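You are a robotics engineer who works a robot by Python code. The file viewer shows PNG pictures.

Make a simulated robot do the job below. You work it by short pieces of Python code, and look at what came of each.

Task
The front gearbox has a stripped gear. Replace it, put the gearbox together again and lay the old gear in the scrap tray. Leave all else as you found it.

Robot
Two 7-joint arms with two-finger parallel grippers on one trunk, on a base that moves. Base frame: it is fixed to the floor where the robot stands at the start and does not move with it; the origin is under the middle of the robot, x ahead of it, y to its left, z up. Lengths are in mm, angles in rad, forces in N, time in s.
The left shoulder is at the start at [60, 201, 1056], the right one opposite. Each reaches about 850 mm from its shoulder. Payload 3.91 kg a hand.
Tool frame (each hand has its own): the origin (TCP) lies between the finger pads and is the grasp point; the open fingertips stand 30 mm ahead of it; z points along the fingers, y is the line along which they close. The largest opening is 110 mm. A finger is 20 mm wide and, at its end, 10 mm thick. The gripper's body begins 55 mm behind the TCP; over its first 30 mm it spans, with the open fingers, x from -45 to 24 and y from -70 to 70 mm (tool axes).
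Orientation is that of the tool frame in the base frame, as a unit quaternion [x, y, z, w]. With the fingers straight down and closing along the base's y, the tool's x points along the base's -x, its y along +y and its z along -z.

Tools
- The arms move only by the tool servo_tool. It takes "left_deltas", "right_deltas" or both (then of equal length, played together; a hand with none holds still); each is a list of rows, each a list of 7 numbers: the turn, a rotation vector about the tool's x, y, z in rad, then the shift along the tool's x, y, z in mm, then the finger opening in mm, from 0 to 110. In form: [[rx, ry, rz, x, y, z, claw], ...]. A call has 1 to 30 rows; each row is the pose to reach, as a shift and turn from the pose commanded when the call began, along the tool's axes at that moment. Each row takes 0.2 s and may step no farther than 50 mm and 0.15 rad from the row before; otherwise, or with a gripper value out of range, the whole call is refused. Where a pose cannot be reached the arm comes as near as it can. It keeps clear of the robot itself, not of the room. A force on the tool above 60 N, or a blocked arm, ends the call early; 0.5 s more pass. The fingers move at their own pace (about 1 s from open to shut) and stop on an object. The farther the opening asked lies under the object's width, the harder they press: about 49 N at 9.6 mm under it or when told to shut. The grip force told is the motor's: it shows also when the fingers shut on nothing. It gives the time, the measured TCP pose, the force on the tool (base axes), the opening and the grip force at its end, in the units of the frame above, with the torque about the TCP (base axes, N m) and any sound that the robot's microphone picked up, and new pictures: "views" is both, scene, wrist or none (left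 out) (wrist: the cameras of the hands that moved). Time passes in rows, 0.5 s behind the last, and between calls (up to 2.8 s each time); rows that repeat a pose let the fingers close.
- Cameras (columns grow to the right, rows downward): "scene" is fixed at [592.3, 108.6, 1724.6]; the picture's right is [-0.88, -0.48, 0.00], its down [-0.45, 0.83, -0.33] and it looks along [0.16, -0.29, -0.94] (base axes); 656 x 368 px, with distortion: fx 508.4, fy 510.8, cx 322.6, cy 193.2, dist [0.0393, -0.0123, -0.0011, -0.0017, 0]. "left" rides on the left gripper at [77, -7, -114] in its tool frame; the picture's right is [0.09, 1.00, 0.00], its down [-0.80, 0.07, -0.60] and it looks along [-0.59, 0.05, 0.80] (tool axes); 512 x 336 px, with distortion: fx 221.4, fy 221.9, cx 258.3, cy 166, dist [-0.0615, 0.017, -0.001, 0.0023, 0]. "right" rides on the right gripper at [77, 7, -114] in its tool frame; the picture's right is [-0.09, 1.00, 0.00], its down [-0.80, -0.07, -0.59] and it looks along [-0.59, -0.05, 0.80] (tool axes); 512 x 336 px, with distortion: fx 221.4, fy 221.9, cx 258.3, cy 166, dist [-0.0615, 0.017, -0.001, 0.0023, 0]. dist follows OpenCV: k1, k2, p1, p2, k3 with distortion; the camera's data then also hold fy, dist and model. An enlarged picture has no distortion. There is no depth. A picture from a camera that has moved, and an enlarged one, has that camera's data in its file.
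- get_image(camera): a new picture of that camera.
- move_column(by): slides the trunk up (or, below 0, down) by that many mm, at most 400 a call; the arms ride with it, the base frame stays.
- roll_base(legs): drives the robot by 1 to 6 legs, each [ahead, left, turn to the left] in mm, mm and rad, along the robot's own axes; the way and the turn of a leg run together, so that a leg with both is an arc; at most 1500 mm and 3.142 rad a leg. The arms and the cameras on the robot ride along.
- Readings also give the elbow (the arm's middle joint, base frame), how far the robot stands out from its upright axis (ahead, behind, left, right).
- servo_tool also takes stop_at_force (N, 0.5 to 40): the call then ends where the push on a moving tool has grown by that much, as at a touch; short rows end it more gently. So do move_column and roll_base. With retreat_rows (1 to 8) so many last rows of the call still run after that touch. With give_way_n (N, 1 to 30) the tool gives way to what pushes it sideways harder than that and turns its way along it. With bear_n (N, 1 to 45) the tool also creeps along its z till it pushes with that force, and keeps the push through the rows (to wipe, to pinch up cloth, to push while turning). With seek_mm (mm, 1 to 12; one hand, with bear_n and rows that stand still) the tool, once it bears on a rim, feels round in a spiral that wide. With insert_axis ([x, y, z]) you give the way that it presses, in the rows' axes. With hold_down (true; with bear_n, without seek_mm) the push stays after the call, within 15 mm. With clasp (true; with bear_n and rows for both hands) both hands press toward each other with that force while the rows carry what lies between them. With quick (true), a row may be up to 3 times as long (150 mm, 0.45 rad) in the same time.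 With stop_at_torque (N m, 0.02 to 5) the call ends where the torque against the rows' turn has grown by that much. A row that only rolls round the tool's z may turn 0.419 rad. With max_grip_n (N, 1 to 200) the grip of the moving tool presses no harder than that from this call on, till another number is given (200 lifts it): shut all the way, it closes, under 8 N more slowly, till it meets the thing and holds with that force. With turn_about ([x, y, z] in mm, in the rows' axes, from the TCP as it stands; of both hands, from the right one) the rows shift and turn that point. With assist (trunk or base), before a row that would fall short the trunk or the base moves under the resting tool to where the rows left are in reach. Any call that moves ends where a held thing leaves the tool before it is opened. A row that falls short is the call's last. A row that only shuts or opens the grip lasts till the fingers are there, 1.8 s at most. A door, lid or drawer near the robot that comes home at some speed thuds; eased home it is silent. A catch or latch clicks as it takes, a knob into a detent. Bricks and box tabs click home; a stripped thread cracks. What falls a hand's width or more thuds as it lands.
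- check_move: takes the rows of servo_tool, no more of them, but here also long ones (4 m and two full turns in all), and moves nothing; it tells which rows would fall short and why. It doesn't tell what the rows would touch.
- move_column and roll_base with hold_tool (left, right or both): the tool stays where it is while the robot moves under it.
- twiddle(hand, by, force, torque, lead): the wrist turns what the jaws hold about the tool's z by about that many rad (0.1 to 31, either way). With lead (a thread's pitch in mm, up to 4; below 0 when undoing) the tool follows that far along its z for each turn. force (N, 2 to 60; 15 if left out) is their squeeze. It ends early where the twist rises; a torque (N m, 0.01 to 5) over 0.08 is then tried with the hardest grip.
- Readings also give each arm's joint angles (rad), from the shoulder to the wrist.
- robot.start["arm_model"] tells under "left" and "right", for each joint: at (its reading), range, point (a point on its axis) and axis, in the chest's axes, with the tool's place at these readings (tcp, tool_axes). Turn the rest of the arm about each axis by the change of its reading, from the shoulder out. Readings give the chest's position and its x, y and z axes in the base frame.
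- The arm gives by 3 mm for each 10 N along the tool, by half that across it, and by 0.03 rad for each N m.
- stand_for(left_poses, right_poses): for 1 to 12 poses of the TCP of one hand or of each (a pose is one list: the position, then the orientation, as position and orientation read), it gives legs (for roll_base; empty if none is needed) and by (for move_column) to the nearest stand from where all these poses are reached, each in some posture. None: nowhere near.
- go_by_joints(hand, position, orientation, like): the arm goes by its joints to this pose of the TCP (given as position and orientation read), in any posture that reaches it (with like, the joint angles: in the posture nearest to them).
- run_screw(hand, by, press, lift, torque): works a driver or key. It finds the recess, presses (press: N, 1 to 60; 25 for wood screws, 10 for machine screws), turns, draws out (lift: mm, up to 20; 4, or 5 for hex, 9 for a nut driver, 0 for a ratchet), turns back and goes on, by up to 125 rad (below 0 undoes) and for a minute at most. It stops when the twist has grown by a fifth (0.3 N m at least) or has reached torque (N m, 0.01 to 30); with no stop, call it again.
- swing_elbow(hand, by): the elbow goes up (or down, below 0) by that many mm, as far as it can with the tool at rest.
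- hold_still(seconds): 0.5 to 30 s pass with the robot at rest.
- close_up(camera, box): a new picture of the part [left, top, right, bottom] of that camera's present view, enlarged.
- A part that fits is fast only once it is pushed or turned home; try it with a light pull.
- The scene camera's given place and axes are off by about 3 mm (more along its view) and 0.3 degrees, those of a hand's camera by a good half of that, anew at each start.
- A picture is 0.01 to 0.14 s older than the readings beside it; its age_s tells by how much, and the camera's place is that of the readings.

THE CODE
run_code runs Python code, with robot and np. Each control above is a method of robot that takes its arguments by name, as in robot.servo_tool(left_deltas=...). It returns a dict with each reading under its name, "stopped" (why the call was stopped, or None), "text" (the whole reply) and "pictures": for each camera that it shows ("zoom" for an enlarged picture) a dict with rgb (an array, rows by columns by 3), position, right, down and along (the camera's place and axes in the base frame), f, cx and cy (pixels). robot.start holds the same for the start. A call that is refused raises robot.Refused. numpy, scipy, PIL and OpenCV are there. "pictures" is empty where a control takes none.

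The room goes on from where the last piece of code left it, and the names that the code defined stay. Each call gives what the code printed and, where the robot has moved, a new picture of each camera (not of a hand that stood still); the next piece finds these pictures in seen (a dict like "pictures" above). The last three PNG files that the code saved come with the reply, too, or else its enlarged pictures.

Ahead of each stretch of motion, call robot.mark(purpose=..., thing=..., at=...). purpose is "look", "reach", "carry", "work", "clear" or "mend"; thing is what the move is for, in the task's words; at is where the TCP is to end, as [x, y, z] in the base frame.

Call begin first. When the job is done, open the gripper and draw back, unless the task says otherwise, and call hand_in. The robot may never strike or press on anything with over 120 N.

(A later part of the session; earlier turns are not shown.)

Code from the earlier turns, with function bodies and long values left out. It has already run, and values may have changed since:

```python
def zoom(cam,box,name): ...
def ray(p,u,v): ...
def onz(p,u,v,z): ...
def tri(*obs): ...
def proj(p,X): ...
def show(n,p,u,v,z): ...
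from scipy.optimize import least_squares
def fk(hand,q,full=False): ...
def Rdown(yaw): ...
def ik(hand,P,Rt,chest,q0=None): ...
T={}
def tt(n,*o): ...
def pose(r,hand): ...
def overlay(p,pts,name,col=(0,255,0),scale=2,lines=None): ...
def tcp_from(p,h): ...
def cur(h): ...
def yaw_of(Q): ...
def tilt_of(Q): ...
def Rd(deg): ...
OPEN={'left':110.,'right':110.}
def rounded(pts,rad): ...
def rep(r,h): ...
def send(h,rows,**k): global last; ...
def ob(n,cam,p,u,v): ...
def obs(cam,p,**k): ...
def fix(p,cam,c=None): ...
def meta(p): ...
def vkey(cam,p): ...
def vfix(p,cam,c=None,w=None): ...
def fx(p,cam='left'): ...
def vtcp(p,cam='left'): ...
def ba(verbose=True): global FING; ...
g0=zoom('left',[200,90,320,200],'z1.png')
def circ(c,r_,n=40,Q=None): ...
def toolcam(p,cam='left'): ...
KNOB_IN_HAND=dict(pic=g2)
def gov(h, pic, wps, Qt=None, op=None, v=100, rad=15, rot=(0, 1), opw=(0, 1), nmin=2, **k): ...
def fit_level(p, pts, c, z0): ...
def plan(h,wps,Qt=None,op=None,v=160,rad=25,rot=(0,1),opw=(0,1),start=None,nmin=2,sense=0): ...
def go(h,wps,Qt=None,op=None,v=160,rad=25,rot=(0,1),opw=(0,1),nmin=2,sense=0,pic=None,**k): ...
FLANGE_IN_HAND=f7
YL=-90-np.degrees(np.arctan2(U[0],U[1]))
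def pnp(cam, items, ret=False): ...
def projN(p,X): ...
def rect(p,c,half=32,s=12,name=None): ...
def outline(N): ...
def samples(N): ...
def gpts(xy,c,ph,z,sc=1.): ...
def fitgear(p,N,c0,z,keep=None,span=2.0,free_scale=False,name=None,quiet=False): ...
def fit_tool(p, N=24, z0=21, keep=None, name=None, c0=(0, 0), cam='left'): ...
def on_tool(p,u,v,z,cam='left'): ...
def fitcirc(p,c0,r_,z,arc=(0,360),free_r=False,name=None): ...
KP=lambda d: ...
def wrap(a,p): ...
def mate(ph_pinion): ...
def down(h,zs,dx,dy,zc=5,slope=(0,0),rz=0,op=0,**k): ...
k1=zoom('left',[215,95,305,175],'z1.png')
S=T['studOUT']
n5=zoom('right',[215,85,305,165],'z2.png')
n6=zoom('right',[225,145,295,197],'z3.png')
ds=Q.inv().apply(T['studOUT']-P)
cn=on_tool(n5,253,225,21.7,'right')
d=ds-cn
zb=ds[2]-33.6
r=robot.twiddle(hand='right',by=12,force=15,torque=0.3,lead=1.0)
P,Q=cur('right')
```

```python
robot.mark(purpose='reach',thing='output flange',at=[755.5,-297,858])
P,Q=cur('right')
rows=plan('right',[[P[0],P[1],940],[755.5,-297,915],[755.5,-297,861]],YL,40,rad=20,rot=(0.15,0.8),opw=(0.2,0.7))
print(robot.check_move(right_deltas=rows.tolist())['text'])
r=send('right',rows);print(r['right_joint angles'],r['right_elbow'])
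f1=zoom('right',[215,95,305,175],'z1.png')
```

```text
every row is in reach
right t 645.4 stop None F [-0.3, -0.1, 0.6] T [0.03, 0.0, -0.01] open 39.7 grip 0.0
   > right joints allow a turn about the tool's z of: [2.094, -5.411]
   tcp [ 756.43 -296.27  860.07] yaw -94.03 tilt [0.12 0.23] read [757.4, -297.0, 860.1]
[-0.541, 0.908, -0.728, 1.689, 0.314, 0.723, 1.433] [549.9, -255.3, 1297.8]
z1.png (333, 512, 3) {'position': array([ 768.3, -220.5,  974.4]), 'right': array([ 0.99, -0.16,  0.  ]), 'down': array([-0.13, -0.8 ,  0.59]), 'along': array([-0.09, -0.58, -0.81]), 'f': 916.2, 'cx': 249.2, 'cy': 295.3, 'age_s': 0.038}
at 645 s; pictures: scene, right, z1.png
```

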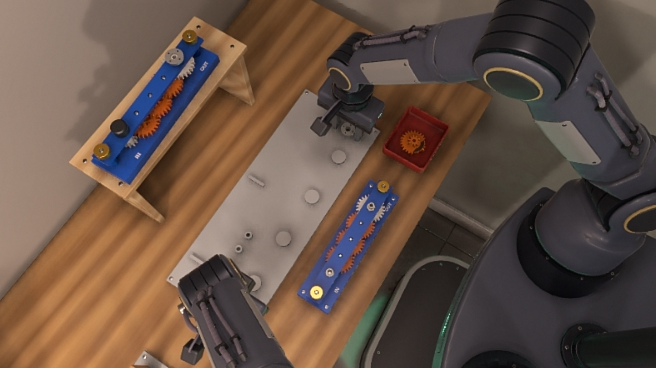

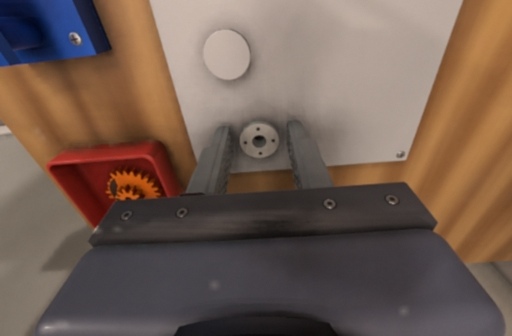

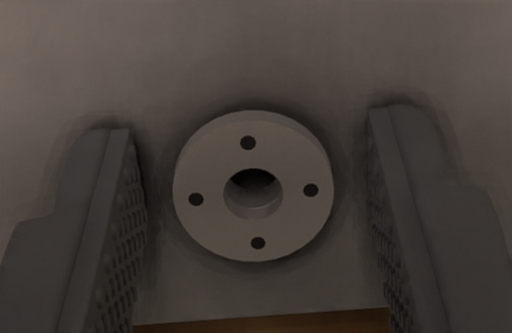

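```python
def fit_flange(p,pts,cam='right'):
    tq=toolcam(p,cam)
    def f(x): return np.concatenate([proj(tq,[x[0]+10*np.cos(x[3]+k*np.pi/2),x[1]+10*np.sin(x[3]+k*np.pi/2),x[2]])-pts[k] for k in range(4)])
    s=least_squares(f,[0,0,21,0]);print('flange in tool',s.x,np.abs(s.fun).max());return s.x
xr=fit_flange(FLANGE_IN_HAND,[(249,121),(305.5,164),(257.5,212),(201,172)])
xf=fit_flange(f1,[(248,143),(311,190),(258,243),(196,199)])
assert abs(xf[2]-23)<3
r=send('right',[[0,0,0,xf[0],xf[1],xf[2]-21.2,o] for o in (35,30,0)],max_grip_n=30)
G=T['pin4']
robot.mark(purpose='carry',thing='output flange',at=[G[0],G[1],905])
P,Q=cur('right')
rows=plan('right',[[P[0],P[1],935],[G[0],G[1],942],[G[0],G[1],922]],YL,rad=[35,13],v=150)
print(robot.check_move(right_deltas=rows.tolist())['text'])
r=send('right',rows)
f2=zoom('right',[215,95,305,175],'z1.png');f3=zoom('right',[205,0,305,110],'z2.png');f4=zoom('right',[225,145,295,197],'z3.png')
```

```text
flange in tool [ 0.86 -0.07 20.79  0.  ] 0.27566907206843894
flange in tool [-1.63 -0.15 23.18 -0.  ] 0.21033655654881045
right t 646.6 stop None F [-0.1, -0.5, -0.3] T [0.0, 0.03, -0.02] open 27.0 grip 28.7
   > right joints allow a turn about the tool's z of: [2.094, -5.411]
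   tcp [ 757.01 -298.82  859.  ] yaw -93.75 tilt [-0.08  0.24] read [757.0, -298.8, 858.8]
every row is in reach
right t 649.2 stop None F [0.7, -0.8, -0.4] T [-0.01, 0.0, 0.0] open 27.0 grip 29.1
   > right joints allow a turn about the tool's z of: [1.92, -5.934]
   tcp [ 643.88 -166.65  920.25] yaw -94.09 tilt [ 0.14 -0.06] read [642.8, -166.1, 920.1]
z1.png (333, 512, 3) {'position': array([ 655.8,  -90.3, 1034.2]), 'right': array([ 0.99, -0.16,  0.  ]), 'down': array([-0.13, -0.79,  0.6 ]), 'along': array([-0.09, -0.59, -0.8 ]), 'f': 916.2, 'cx': 249.2, 'cy': 295.3, 'age_s': 0.046}
z2.png (333, 512, 3) {'position': array([ 655.8,  -90.3, 1034.2]), 'right': array([ 0.99, -0.16,  0.  ]), 'down': array([-0.13, -0.79,  0.6 ]), 'along': array([-0.09, -0.59, -0.8 ]), 'f': 640.6, 'cx': 266.9, 'cy': 494.9, 'age_s': 0.046}
z3.png (333, 512, 3) {'position': array([ 655.8,  -90.3, 1034.2]), 'right': array([ 0.99, -0.16,  0.  ]), 'down': array([-0.13, -0.79,  0.6 ]), 'along': array([-0.09, -0.59, -0.8 ]), 'f': 1416.0, 'cx': 245.3, 'cy': 134.4, 'age_s': 0.046}
at 649 s; pictures: scene, right, z1.png, z2.png, z3.png
```

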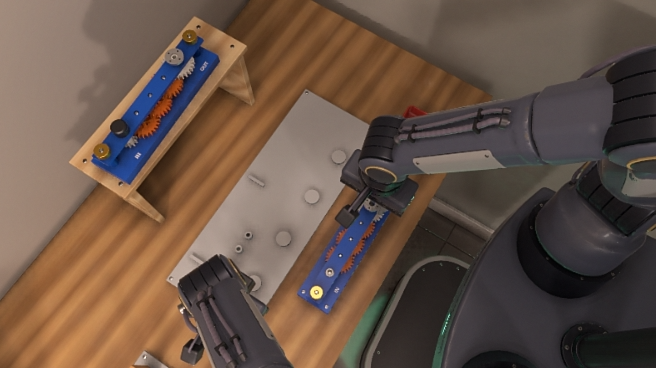

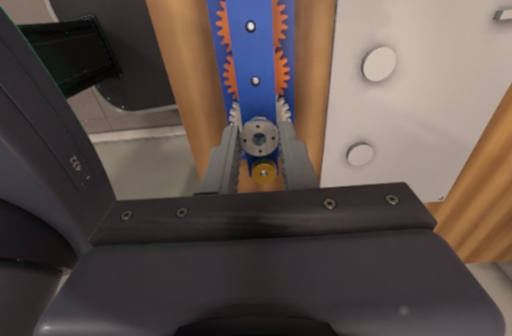

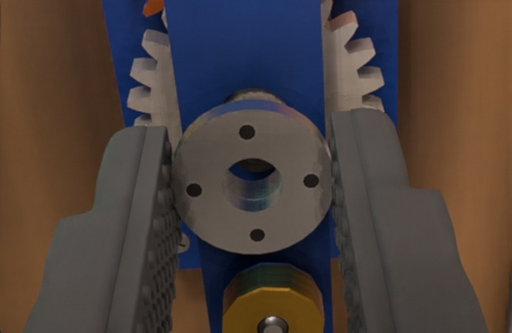

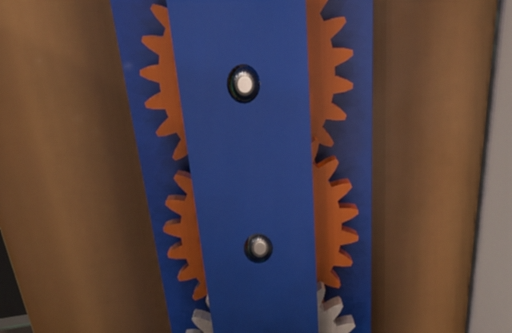

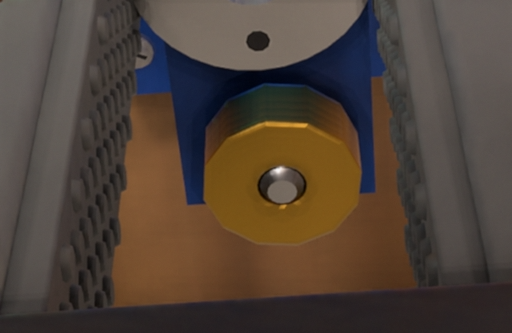

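```python
xf=fit_flange(f2,[(247,132),(311,181),(257,235),(194,190)])
P,Q=pnp('right',[(f3,'pin2',244,84),(f3,'pin3',260,248),(f4,'studOUT',282.5,192),(seen['right'],'disc2',380,64),(seen['right'],'disc3',360.5,154)])
SO=np.array([644.9,-165.75,882.]);ds=Q.inv().apply(SO-P);print('spigot in tool',ds);d=ds-xf[:3];print(d)
assert np.abs(d[:2]).max()<3.5
r=down('right',[2,4],d[0],d[1],zc=2.5)
f2=zoom('right',[215,95,305,175],'z1.png');f3=zoom('right',[205,0,305,110],'z2.png');f4=zoom('right',[225,145,295,197],'z3.png')
```

```text
flange in tool [ 1.18 -0.08 21.45  0.  ] 0.16489698423055188
pnp [ 0.11  1.46 -0.49 -1.22 -2.11 -1.37] res [-0.23 -0.46 -0.39  0.44  0.23 -0.91  0.22  1.12  0.86  2.34] 
  tcp [ 643.99 -165.19  919.77] yaw -94.17 [ 0.26 -0.13]
spigot in tool [-0.42  0.77 37.77]
[-1.6   0.85 16.32]
right t 649.9 stop None F [-1.1, -0.6, 0.2] T [0.02, 0.01, -0.01] open 27.0 grip 28.7
   > right joints allow a turn about the tool's z of: [1.92, -5.934]
   tcp [ 643.73 -168.05  917.47] yaw -94.12 tilt [ 0.09 -0.22] read [644.4, -167.5, 914.3]
z1.png (333, 512, 3) {'position': array([ 655.8,  -91.4, 1031.2]), 'right': array([ 0.99, -0.16,  0.  ]), 'down': array([-0.13, -0.79,  0.6 ]), 'along': array([-0.09, -0.59, -0.8 ]), 'f': 916.2, 'cx': 249.2, 'cy': 295.3, 'age_s': 0.047}
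z2.png (333, 512, 3) {'position': array([ 655.8,  -91.4, 1031.2]), 'right': array([ 0.99, -0.16,  0.  ]), 'down': array([-0.13, -0.79,  0.6 ]), 'along': array([-0.09, -0.59, -0.8 ]), 'f': 640.6, 'cx': 266.9, 'cy': 494.9, 'age_s': 0.047}
z3.png (333, 512, 3) {'position': array([ 655.8,  -91.4, 1031.2]), 'right': array([ 0.99, -0.16,  0.  ]), 'down': array([-0.13, -0.79,  0.6 ]), 'along': array([-0.09, -0.59, -0.8 ]), 'f': 1416.0, 'cx': 245.3, 'cy': 134.4, 'age_s': 0.047}
at 650 s; pictures: scene, right, z1.png, z2.png, z3.png
```

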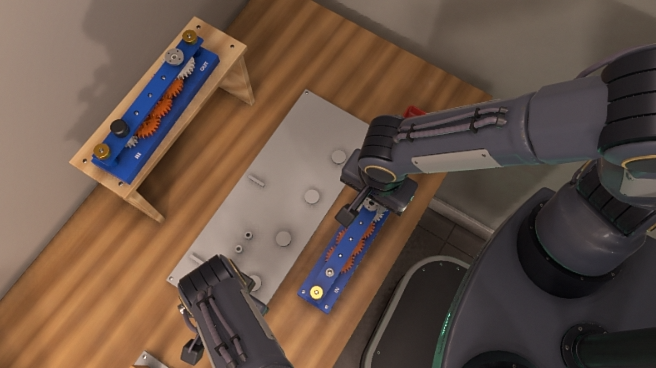

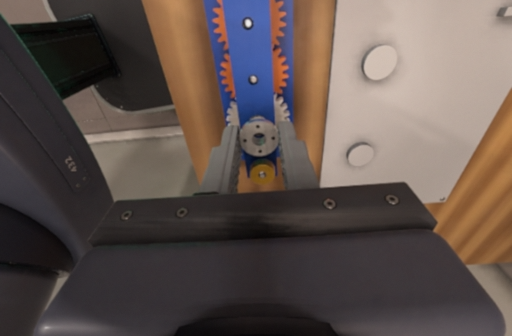

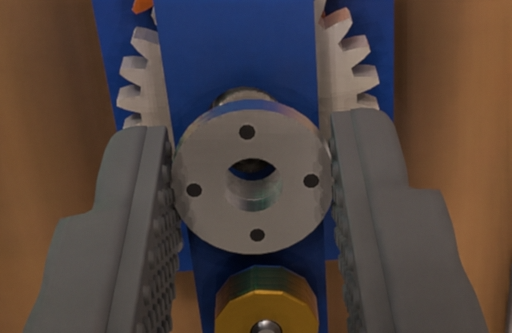

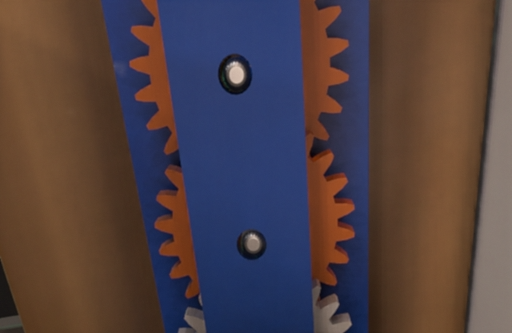

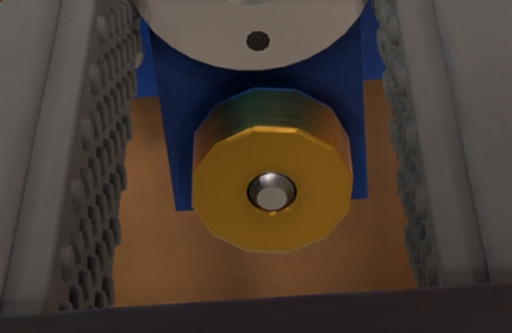

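```python
P,Q=pnp('right',[(f3,'pin2',236,74),(f3,'pin3',253,243.5),(f4,'studOUT',272,198),(seen['right'],'disc2',381,62.5),(seen['right'],'disc3',360.5,154)])
ds=Q.inv().apply(SO-P);print('spigot in tool',ds);d=ds-xf[:3];print(d)
```

```text
pnp [ 1.46  0.74 -1.44 -1.12 -3.01 -1.07] res [-0.43 -0.42  0.1   0.95  0.05 -1.34  0.2   0.82  1.43  2.64] 
  tcp [ 645.2  -167.31  916.03] yaw -94.18 [ 0.26 -0.28]
spigot in tool [ 1.69 -0.58 34.02]
[ 0.51 -0.5  12.57]
at 650 s; pictures: none, as the robot has not moved
```

```python
robot.mark(purpose='work',thing='output flange',at=[G[0],G[1],905])
r=down('right',[1.2,2.4,3.6,4.8,6,7.5,9,10.5,12],0.5,-0.5,zc=1.2,stop_at_force=8)
f2=zoom('right',[215,95,305,175],'z1.png');f3=zoom('right',[205,0,305,110],'z2.png');f4=zoom('right',[225,145,295,197],'z3.png')
```

```text
right t 652.1 stop None F [-0.2, 0.0, 0.3] T [-0.06, 0.0, -0.01] open 27.0 grip 28.5
   > right joints allow a turn about the tool's z of: [1.92, -5.934]
   tcp [ 643.51 -165.39  906.05] yaw -94.11 tilt [ 0.17 -0.14] read [643.3, -167.4, 904.1]
z1.png (333, 512, 3) {'position': array([ 655.4,  -88.9, 1019.9]), 'right': array([ 0.99, -0.16,  0.  ]), 'down': array([-0.13, -0.79,  0.6 ]), 'along': array([-0.09, -0.59, -0.8 ]), 'f': 916.2, 'cx': 249.2, 'cy': 295.3, 'age_s': 0.034}
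z2.png (333, 512, 3) {'position': array([ 655.4,  -88.9, 1019.9]), 'right': array([ 0.99, -0.16,  0.  ]), 'down': array([-0.13, -0.79,  0.6 ]), 'along': array([-0.09, -0.59, -0.8 ]), 'f': 640.6, 'cx': 266.9, 'cy': 494.9, 'age_s': 0.034}
z3.png (333, 512, 3) {'position': array([ 655.4,  -88.9, 1019.9]), 'right': array([ 0.99, -0.16,  0.  ]), 'down': array([-0.13, -0.79,  0.6 ]), 'along': array([-0.09, -0.59, -0.8 ]), 'f': 1416.0, 'cx': 245.3, 'cy': 134.4, 'age_s': 0.034}
at 652 s; pictures: scene, right, z1.png, z2.png, z3.png
```

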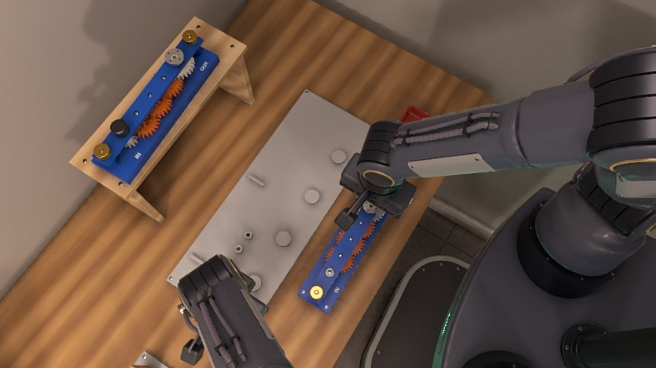

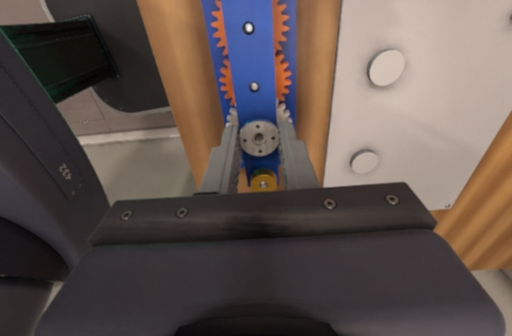

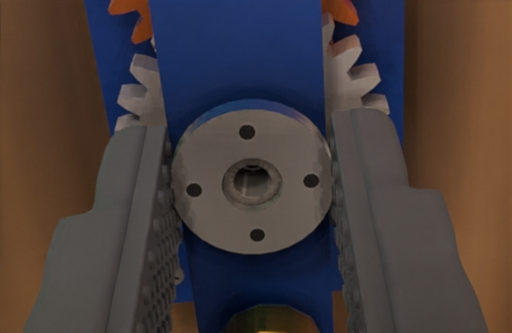

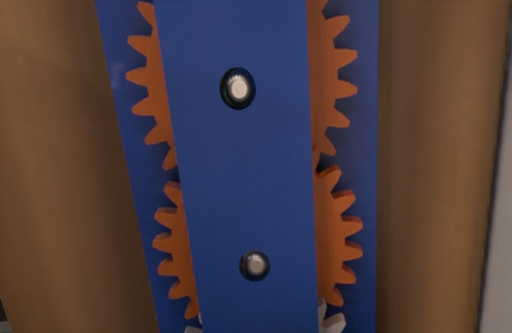

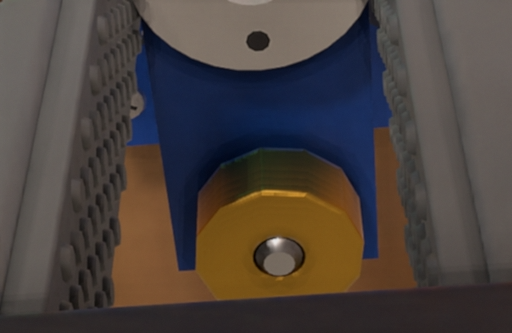

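```python
r=send('right',[[0,0,0,0,0,z,0] for z in (1.5,3,4,5,6,7,8,9,10)],stop_at_force=18)
print(r['text'][-400:])
f2=zoom('right',[215,95,305,175],'z1.png');f3=zoom('right',[205,0,305,110],'z2.png')
```

```text
right t 653.9 stop stopped in row 7 (right hand): the force on the tool changed by as much as was asked; the commanded pose now lies on the row's line, as far along as the tool got F [-1.1, -0.8, 1.7] T [0.0, 0.02, -0.01] open 27.0 grip 28.9
   > right joints allow a turn about the tool's z of: [1.92, -5.934]
   > heard: snap
   > stopped in row 7 (right hand): the force on the tool changed by as much as was asked; the commanded pose now lies on the row's line, as far along as the tool got
   tcp [ 643.57 -165.86  905.73] yaw -94.12 tilt [ 0.15 -0.12] read [643.4, -167.9, 903.7]
 [-501.0, 89.0]
robot x, y, heading: [266.2, -111.4, -0.001]
stands out: [557.0, 287.0, 373.0, 296.0]
chest position: [263.8, -109.1, 1056.4]
chest axes: [[1.0, -0.0038, -0.0018], [0.0038, 1.0, -0.0006], [0.0018, 0.0006, 1.0]]
heard: snap
stopped in row 7 (right hand): the force on the tool changed by as much as was asked; the commanded pose now lies on the row's line, as far along as the tool got
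z1.png (333, 512, 3) {'position': array([ 655.5,  -89.4, 1019.6]), 'right': array([ 0.99, -0.16,  0.  ]), 'down': array([-0.13, -0.79,  0.6 ]), 'along': array([-0.09, -0.59, -0.8 ]), 'f': 916.2, 'cx': 249.2, 'cy': 295.3, 'age_s': 0.048}
z2.png (333, 512, 3) {'position': array([ 655.5,  -89.4, 1019.6]), 'right': array([ 0.99, -0.16,  0.  ]), 'down': array([-0.13, -0.79,  0.6 ]), 'along': array([-0.09, -0.59, -0.8 ]), 'f': 640.6, 'cx': 266.9, 'cy': 494.9, 'age_s': 0.048}
at 654 s; pictures: scene, z1.png, z2.png
```

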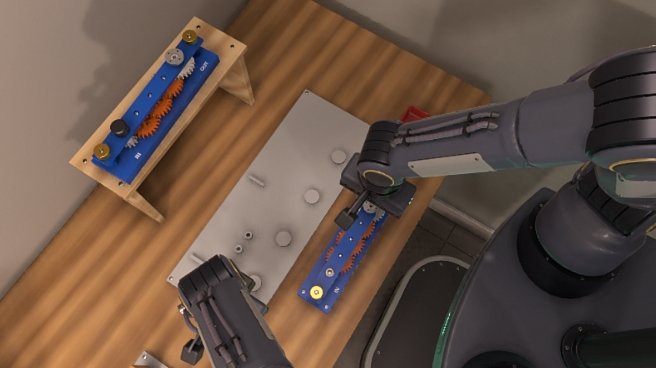

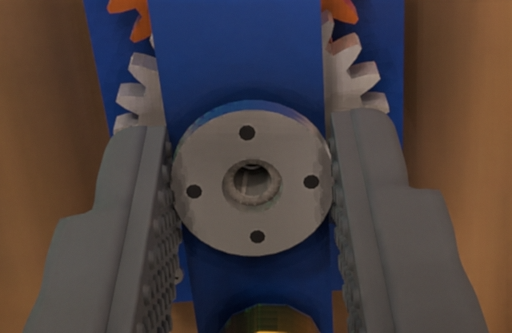

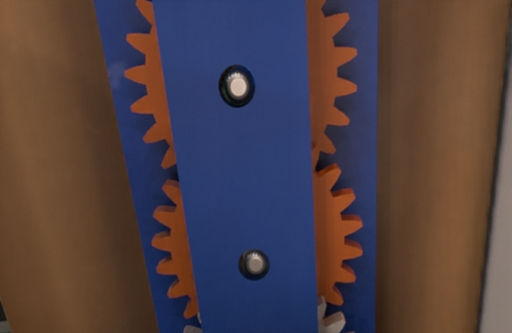

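```python
robot.mark(purpose='clear',thing='output flange',at=[660,-300,985])
r=send('right',[[0,0,0,0,0,0,40]])
P,Q=cur('right')
r=go('right',[[P[0],P[1],965],[660,-300,985]],0,60,rad=35,rot=(0.15,1));print(r['right_joint angles'],r['right_elbow'])
print('as picked',on_tool(KNOB_IN_HAND['pic'],258,252,15.5))
cn=on_tool(k1,250,209,17.2);print(cn)
r=send('left',[[0,0,0,cn[0],cn[1],1.5,o] for o in (31,26,0)],max_grip_n=30)
K=T['spig']
robot.mark(purpose='carry',thing='input knob',at=[K[0],K[1],905])
P,Q=cur('left')
r=go('left',[[P[0],P[1],935],[K[0],K[1],942],[K[0],K[1],921]],YL,rad=[35,13],v=150)
k2=zoom('left',[215,95,305,175],'z1.png');k3=zoom('left',[215,15,320,110],'z2.png');k4=zoom('left',[220,145,290,197],'z3.png')
```

```text
right t 654.6 stop None F [-0.1, 0.9, 0.2] T [-0.01, 0.0, -0.02] open 40.0 grip 0.0
   > right joints allow a turn about the tool's z of: [1.92, -5.934]
   tcp [ 643.61 -166.95  904.91] yaw -94.04 tilt [ 0.02 -0.16] read [643.6, -167.0, 902.4]
right t 658.3 stop None F [-0.7, -0.2, 0.2] T [-0.02, -0.01, 0.0] open 60.0 grip 0.0
   > right joints allow a turn about the tool's z of: [4.014, -3.491]
   tcp [ 659.13 -299.12  985.53] yaw 0.23 tilt [0.25 0.1 ] read [658.7, -300.4, 984.7]
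[-0.648, 0.347, -0.569, 1.967, -0.204, 0.916, 0.222] [411.9, -354.8, 1378.3]
as picked [ 1.73 -0.14 15.5 ]
[ 0.08  0.75 17.2 ]
left t 659.3 stop None F [0.6, -0.8, 0.5] T [0.03, -0.04, 0.03] open 23.1 grip 27.3
   > left joints allow a turn about the tool's z of: [2.094, -5.411]
   tcp [763.89  92.81 857.23] yaw -93.81 tilt [-0.41  0.05] read [762.2, 93.0, 858.7]
left t 662.1 stop None F [0.1, 0.1, -0.6] T [-0.03, 0.02, 0.0] open 23.1 grip 26.7
   > left joints allow a turn about the tool's z of: [2.618, -5.236]
   tcp [654.47 -28.99 922.79] yaw -93.76 tilt [ 0.25 -0.06] read [653.5, -29.8, 921.7]
z1.png (333, 512, 3) {'position': array([ 652.3,   48.3, 1036.7]), 'right': array([1.  , 0.02, 0.  ]), 'down': array([ 0.01, -0.8 ,  0.6 ]), 'along': array([ 0.02, -0.6 , -0.8 ]), 'f': 916.2, 'cx': 249.2, 'cy': 295.3, 'age_s': 0.042}
z2.png (333, 512, 3) {'position': array([ 652.3,   48.3, 1036.7]), 'right': array([1.  , 0.02, 0.  ]), 'down': array([ 0.01, -0.8 ,  0.6 ]), 'along': array([ 0.02, -0.6 , -0.8 ]), 'f': 746.3, 'cx': 225.0, 'cy': 521.7, 'age_s': 0.042}
z3.png (333, 512, 3) {'position': array([ 652.3,   48.3, 1036.7]), 'right': array([1.  , 0.02, 0.  ]), 'down': array([ 0.01, -0.8 ,  0.6 ]), 'along': array([ 0.02, -0.6 , -0.8 ]), 'f': 1413.6, 'cx': 277.4, 'cy': 134.1, 'age_s': 0.042}
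at 662 s; pictures: scene, right, left, z1.png, z2.png, z3.png
```

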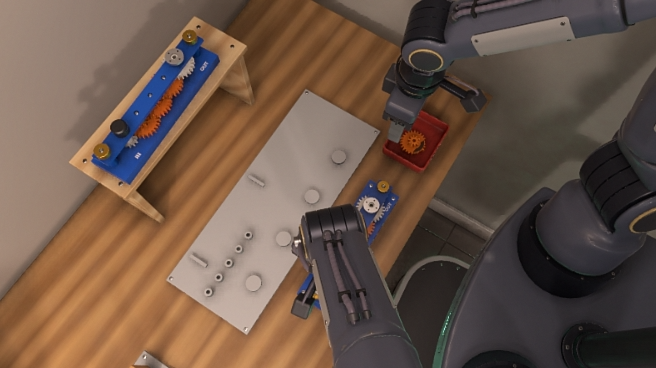

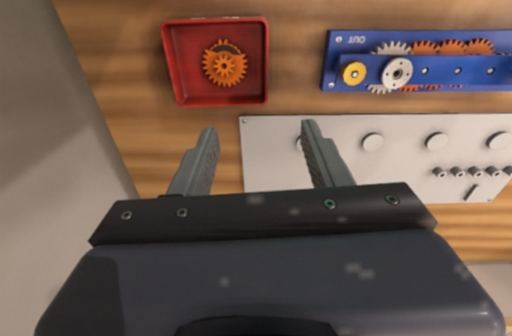

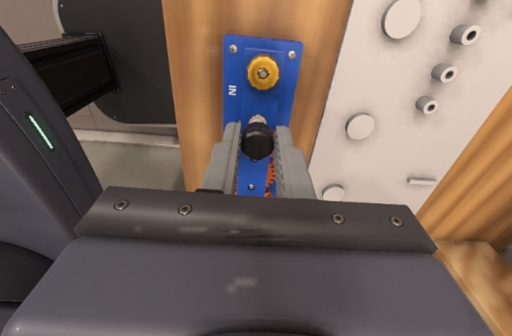

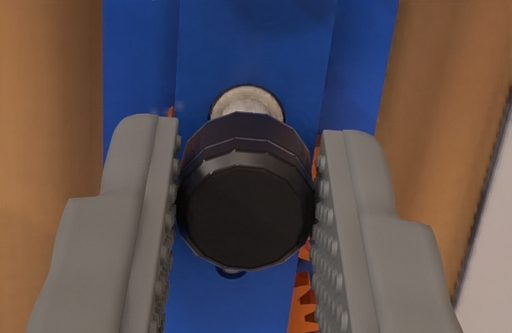

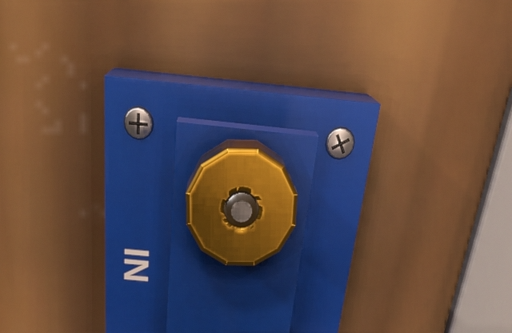

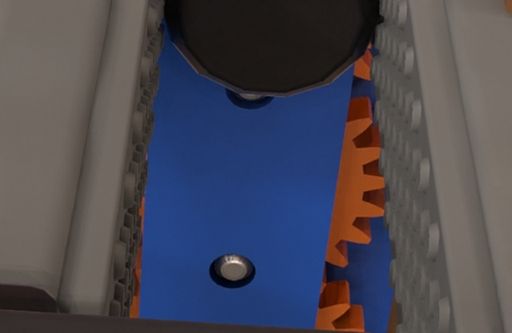

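```python
P,Q=pnp('left',[(k3,'scrINn',138,124),(k3,'scrINf',341,143),(k3,'studIN',241,211),(k4,'pin2',232,270),(seen['left'],'sock0',430.5,106),(seen['left'],'sock1',448.5,73.5)])
KS=np.array([654.2,-28.97,882.1]);ds=Q.inv().apply(KS-P);print('spigot in tool',ds)
for nm,p,zt in(('seated',g0,16.2),('now',k2,15.7)):
    tq=toolcam(p)
    print(nm,'far rim',fitcirc(tq,(0.5,0),11.75,zt+2,arc=(115,245)),'near foot',fitcirc(tq,(0.5,0),11.75,zt+16,arc=(-60,60)))
print(on_tool(k2,246,216,15.7))
print('hub shoulder',fitcirc(toolcam(k2),ds[:2],7,ds[2]+8.3,arc=(-65,65)))
overlay(toolcam(k2),[],'z1.png',lines=[circ([0,0,17.7],11.9),circ([0,0,31.7],11.9),circ([ds[0],ds[1],ds[2]+8.3],7)],scale=2)
```

```text
pnp [-0.45 -0.25 -0.76  1.33 -1.64 -0.27] res [-0.99 -0.9  -1.53  0.22  0.16  0.19  1.51 -0.79  0.44  2.33  0.83  1.92] 
  tcp [654.02 -29.24 922.02] yaw -93.78 [0.35 0.02]
spigot in tool [ 0.26 -0.08 39.92]
seated far rim [ 1.42 -0.01] near foot [ 0.57 -0.08]
now far rim [-0.53  0.05] near foot [-1.11  0.17]
[-0.41  0.13 15.7 ]
hub shoulder [1.05 0.  ]
at 662 s; pictures: z1.png
```

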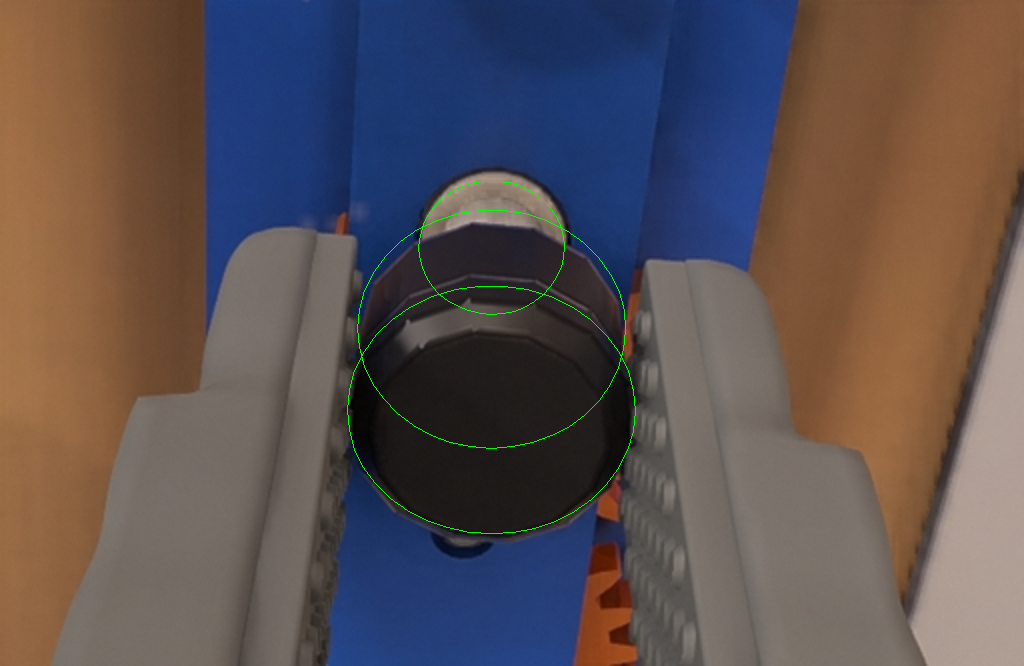

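```python
robot.mark(purpose='work',thing='input knob',at=[K[0],K[1],905])
r=down('left',[2.5,5,7,8.3,9.5,11,13,15,16.5],1.2,-0.15,zc=3,stop_at_force=8)
k2=zoom('left',[200,90,320,200],'z1.png')
```

```text
left t 664.1 stop None F [0.4, 0.3, 0.9] T [0.01, 0.02, -0.01] open 23.1 grip 27.4
   > left joints allow a turn about the tool's z of: [2.618, -5.236]
   tcp [653.57 -28.58 907.34] yaw -93.85 tilt [ 0.01 -0.1 ] read [653.9, -28.5, 906.7]
z1.png (333, 512, 3) {'position': array([ 652. ,   48.8, 1021.2]), 'right': array([1.  , 0.02, 0.  ]), 'down': array([ 0.02, -0.8 ,  0.6 ]), 'along': array([ 0.01, -0.6 , -0.8 ]), 'f': 664.9, 'cx': 251.2, 'cy': 230.1, 'age_s': 0.029}
at 664 s; pictures: scene, left, z1.png
```

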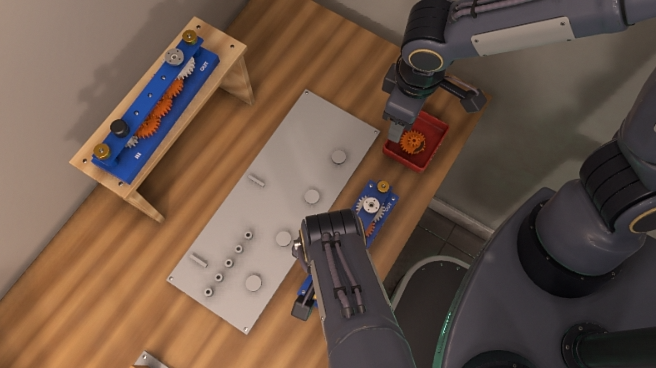

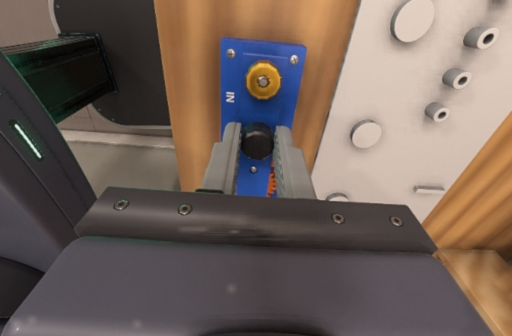

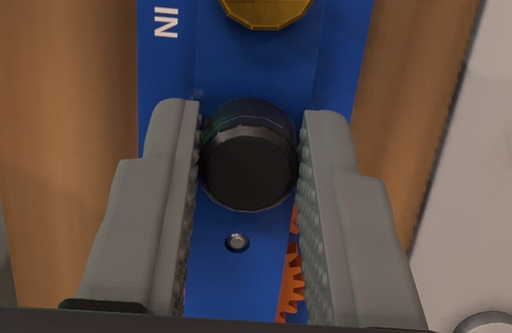

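```python
r=send('left',[[0,0,0,0,0,z,0] for z in (1.5,3,4,5,6,7,8,9,10,11)],stop_at_force=18)
k2=zoom('left',[200,90,320,200],'z1.png')
w0=zoom('right',[360,25,512,110],'z2.png')
```

```text
left t 666.0 stop stopped in row 7 (left hand): the force on the tool changed by as much as was asked; the commanded pose now lies on the row's line, as far along as the tool got F [-0.8, 1.2, 2.1] T [0.03, 0.06, -0.03] open 23.1 grip 26.9
   > left joints allow a turn about the tool's z of: [2.618, -5.236]
   > heard: snap
   > stopped in row 7 (left hand): the force on the tool changed by as much as was asked; the commanded pose now lies on the row's line, as far along as the tool got
   tcp [655.78 -27.4  904.18] yaw -93.76 tilt [0.15 0.09] read [654.0, -27.9, 905.7]
z1.png (333, 512, 3) {'position': array([ 653.8,   49.6, 1018.3]), 'right': array([1.  , 0.02, 0.  ]), 'down': array([ 0.02, -0.8 ,  0.59]), 'along': array([ 0.01, -0.59, -0.8 ]), 'f': 664.9, 'cx': 251.2, 'cy': 230.1, 'age_s': 0.036}
z2.png (333, 512, 3) {'position': array([ 581.3, -292.4, 1099.9]), 'right': array([0.09, 1.  , 0.  ]), 'down': array([ 0.8 , -0.07,  0.6 ]), 'along': array([ 0.6 , -0.05, -0.8 ]), 'f': 696.1, 'cx': -323.7, 'cy': 487.0, 'age_s': 0.048}
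at 666 s; pictures: scene, z1.png, z2.png
```

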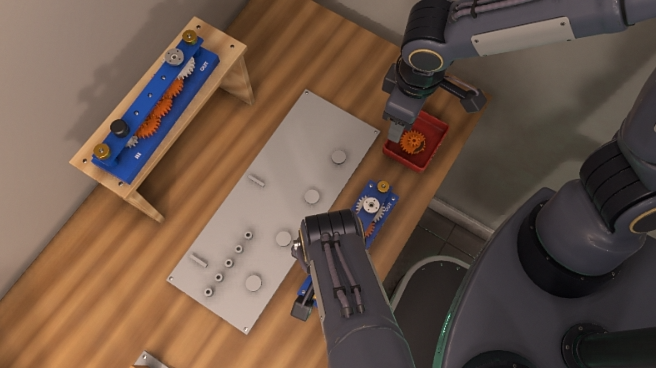

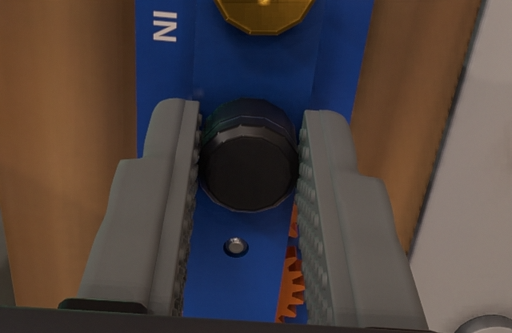

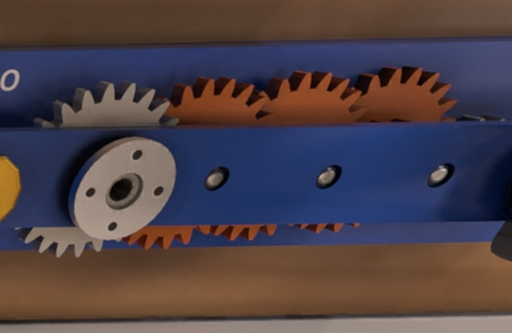

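```python
robot.mark(purpose='work',thing='input knob',at=[K[0],K[1],905])
n=10;t=np.arange(1,n+1)/n;f=0.4*t+0.6*(0.5-0.5*np.cos(np.pi*t))
r=send('left',[[0,0,-2.1*a,0,0,-0.4,0] for a in f],stop_at_torque=0.15,turn_about=[-0.8,0,0])
w1=zoom('right',[360,25,512,110],'z1.png')
for nm,z in(('pin4',865.7),('pin3',858.8),('pin2',851.8),('pin1',844.5)):
    kp=lambda d:d[:,0]<-17
    a=fitgear(fx(w0,'right'),24,T[nm],z,keep=kp,span=1.4,quiet=True);b=fitgear(fx(w1,'right'),24,T[nm],z,keep=kp,span=1.4,quiet=True)
    print(nm,a,b,'turn mod 15: %.1f'%wrap(b[2]-a[2],15))
print([round(np.degrees(2.1)*(-10/24)**k,1) for k in(4,3,2,1)])
```

```text
left t 668.3 stop None F [0.2, -0.8, 0.0] T [0.0, 0.03, -0.01] open 23.1 grip 26.7
   > left joints allow a turn about the tool's z of: [4.712, -3.142]
   tcp [653.7  -28.94 904.84] yaw 26.25 tilt [-0.15  0.16] read [652.5, -30.6, 906.8]
z1.png (333, 512, 3) {'position': array([ 581.3, -292.6, 1099.8]), 'right': array([0.09, 1.  , 0.  ]), 'down': array([ 0.8 , -0.07,  0.6 ]), 'along': array([ 0.6 , -0.05, -0.8 ]), 'f': 696.1, 'cx': -323.7, 'cy': 487.0, 'age_s': 0.049}
pin4 [ 643.24 -166.35    3.89] [ 643.24 -166.44    3.49] turn mod 15: -0.4
pin3 [ 645.77 -132.86    3.89] [ 645.78 -133.02   14.48] turn mod 15: -4.4
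pin2 [647.8  -99.41   2.87] [647.52 -99.13   5.01] turn mod 15: 2.1
pin1 [650.21 -65.16   4.31] [650.64 -64.73   1.61] turn mod 15: -2.7
[np.float64(3.6), np.float64(-8.7), np.float64(20.9), np.float64(-50.1)]
at 668 s; pictures: scene, left, z1.png
```

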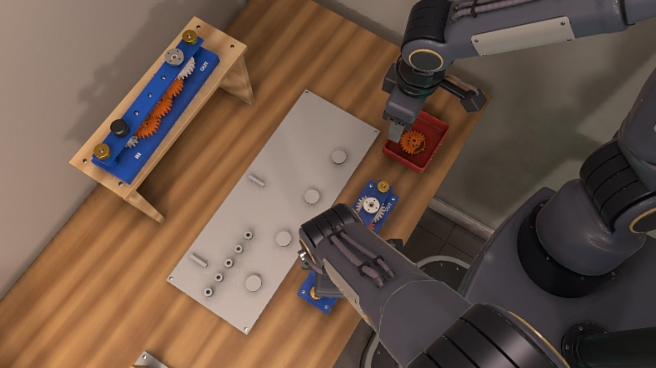

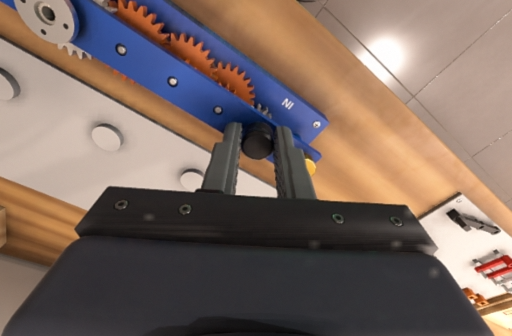

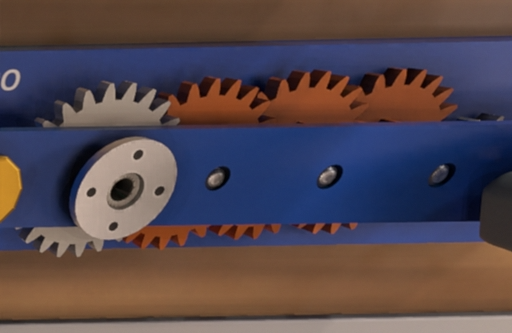

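```python
n=8;t=np.arange(1,n+1)/n;f=0.4*t+0.6*(0.5-0.5*np.cos(np.pi*t))
r=send('left',[[0,0,-1.6*a,0,0,0,0] for a in f],stop_at_torque=0.15,turn_about=[-0.8,0,0])
w2=zoom('right',[360,25,512,110],'z1.png')
for nm,z in(('pin4',865.7),('pin3',858.8)):
    kp=lambda d:d[:,0]<-17
    a=fitgear(fx(w1,'right'),24,T[nm]+[-1.5,-1,0],z,keep=kp,span=1.4,quiet=True);b=fitgear(fx(w2,'right'),24,T[nm]+[-1.5,-1,0],z,keep=kp,span=1.4,quiet=True)
    print(nm,a,b,'turn mod 15: %.1f'%wrap(b[2]-a[2],15))
```

```text
left t 670.4 stop None F [0.4, 0.0, -0.2] T [0.01, -0.01, 0.0] open 23.1 grip 26.8
   > left joints allow a turn about the tool's z of: [6.283, -1.571]
   tcp [654.32 -29.68 906.05] yaw 118.12 tilt [0.3  0.24] read [653.6, -30.0, 905.7]
z1.png (333, 512, 3) {'position': array([ 581.2, -292.8, 1099.8]), 'right': array([0.09, 1.  , 0.  ]), 'down': array([ 0.8 , -0.07,  0.6 ]), 'along': array([ 0.6 , -0.05, -0.8 ]), 'f': 696.1, 'cx': -323.7, 'cy': 487.0, 'age_s': 0.036}
pin4 [ 643.23 -166.43    3.52] [ 643.01 -166.55    5.09] turn mod 15: 1.6
pin3 [ 645.78 -133.02   14.48] [ 645.86 -132.99    8.39] turn mod 15: -6.1
at 670 s; pictures: scene, left, z1.png
```

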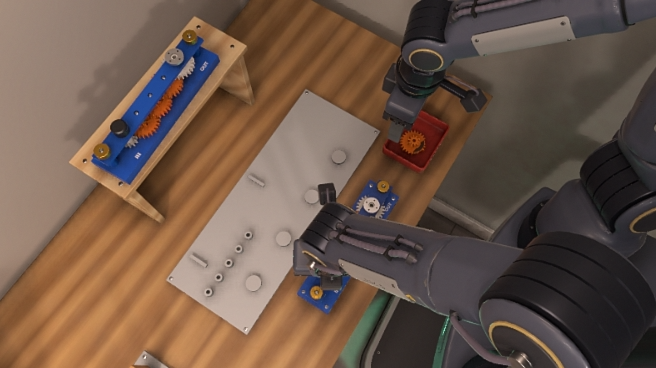

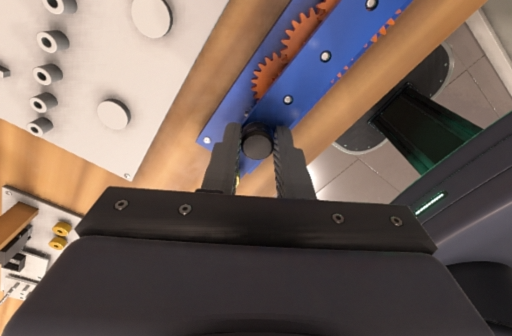

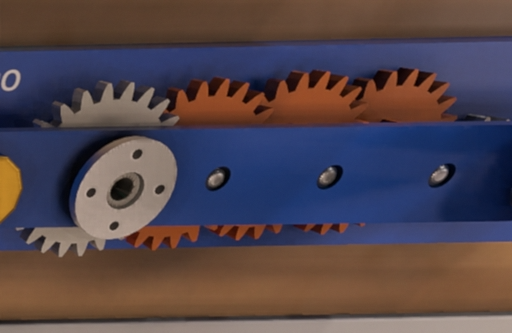

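```python
n=16;t=np.arange(1,n+1)/n;f=0.4*t+0.6*(0.5-0.5*np.cos(np.pi*t))
r=send('left',[[0,0,3.7*a,0,0,0,0] for a in f],stop_at_torque=0.15,turn_about=[-0.8,0,0])
assert not r['stopped']
robot.mark(purpose='clear',thing='input knob',at=[700,130,1020])
r=send('left',[[0,0,0,0,0,0,40]])
P,Q=cur('left')
r=go('left',[[P[0],P[1],975],[700,130,1020]],YL,80,rad=40,opw=(0.3,1))
s6=zoom('scene',[295,245,385,315],'z1.png');s7=zoom('scene',[325,175,415,245],'z2.png')
s8=zoom('right',[150,5,512,110],'z3.png')
```

```text
left t 673.9 stop None F [0.4, -0.4, -0.4] T [0.04, -0.02, 0.02] open 23.1 grip 26.7
   > left joints allow a turn about the tool's z of: [2.618, -5.236]
   tcp [654.64 -26.25 904.28] yaw -93.93 tilt [0.05 0.17] read [653.7, -29.1, 906.6]
left t 674.8 stop None F [-0.6, 0.3, -0.7] T [0.05, -0.01, 0.01] open 40.1 grip 0.1
   > left joints allow a turn about the tool's z of: [2.618, -5.236]
   tcp [654.64 -28.49 905.67] yaw -93.97 tilt [0.08 0.1 ] read [653.2, -29.7, 905.4]
left t 677.4 stop None F [-0.5, 0.2, 0.3] T [-0.03, -0.02, 0.01] open 79.9 grip 0.1
   > left joints allow a turn about the tool's z of: [1.745, -5.76]
   tcp [ 700.61  132.66 1020.01] yaw -94.08 tilt [ 0.08 -0.23] read [698.2, 130.9, 1018.6]
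z1.png (373, 656, 3) {'position': array([ 592.3,  108.6, 1724.6]), 'right': array([-0.88, -0.48,  0.  ]), 'down': array([-0.45,  0.83, -0.33]), 'along': array([ 0.16, -0.29, -0.94]), 'f': 2725.0, 'cx': 234.6, 'cy': -276.2, 'age_s': 0.02}
z2.png (373, 656, 3) {'position': array([ 592.3,  108.6, 1724.6]), 'right': array([-0.88, -0.48,  0.  ]), 'down': array([-0.45,  0.83, -0.33]), 'along': array([ 0.16, -0.29, -0.94]), 'f': 2721.7, 'cx': 74.1, 'cy': 96.7, 'age_s': 0.02}
z3.png (333, 512, 3) {'position': array([ 581.3, -292.1, 1099.9]), 'right': array([0.09, 1.  , 0.  ]), 'down': array([ 0.8 , -0.07,  0.6 ]), 'along': array([ 0.6 , -0.05, -0.8 ]), 'f': 299.0, 'cx': 152.9, 'cy': 246.0, 'age_s': 0.016}
at 677 s; pictures: scene, left, z1.png, z2.png, z3.png
```

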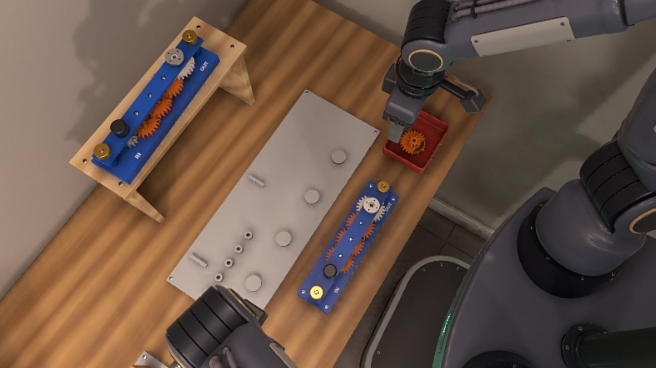

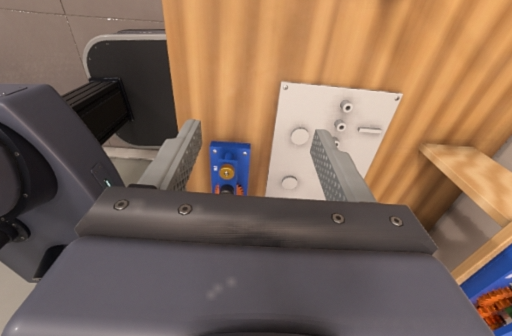

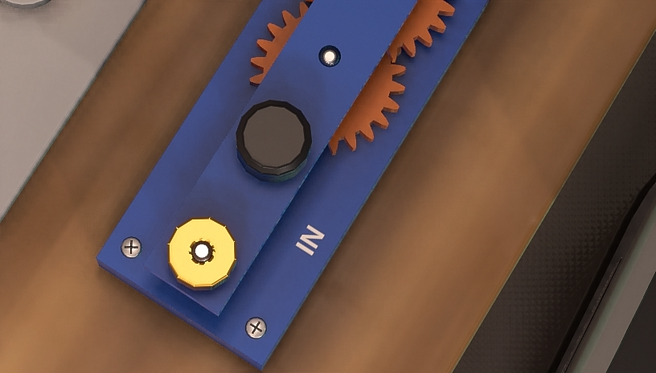

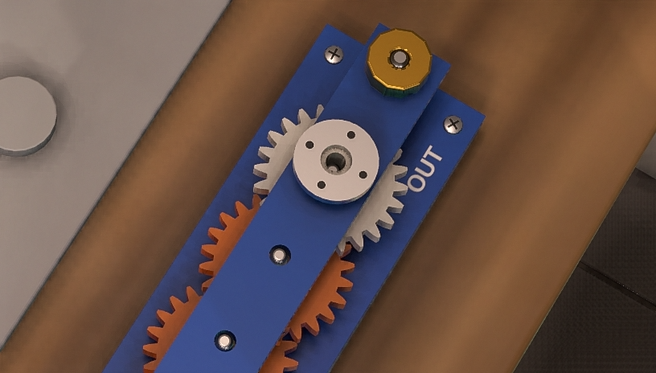

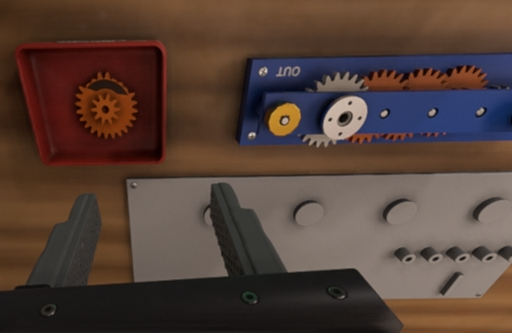

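Request:
hand_in()

```text
Handed in.
```

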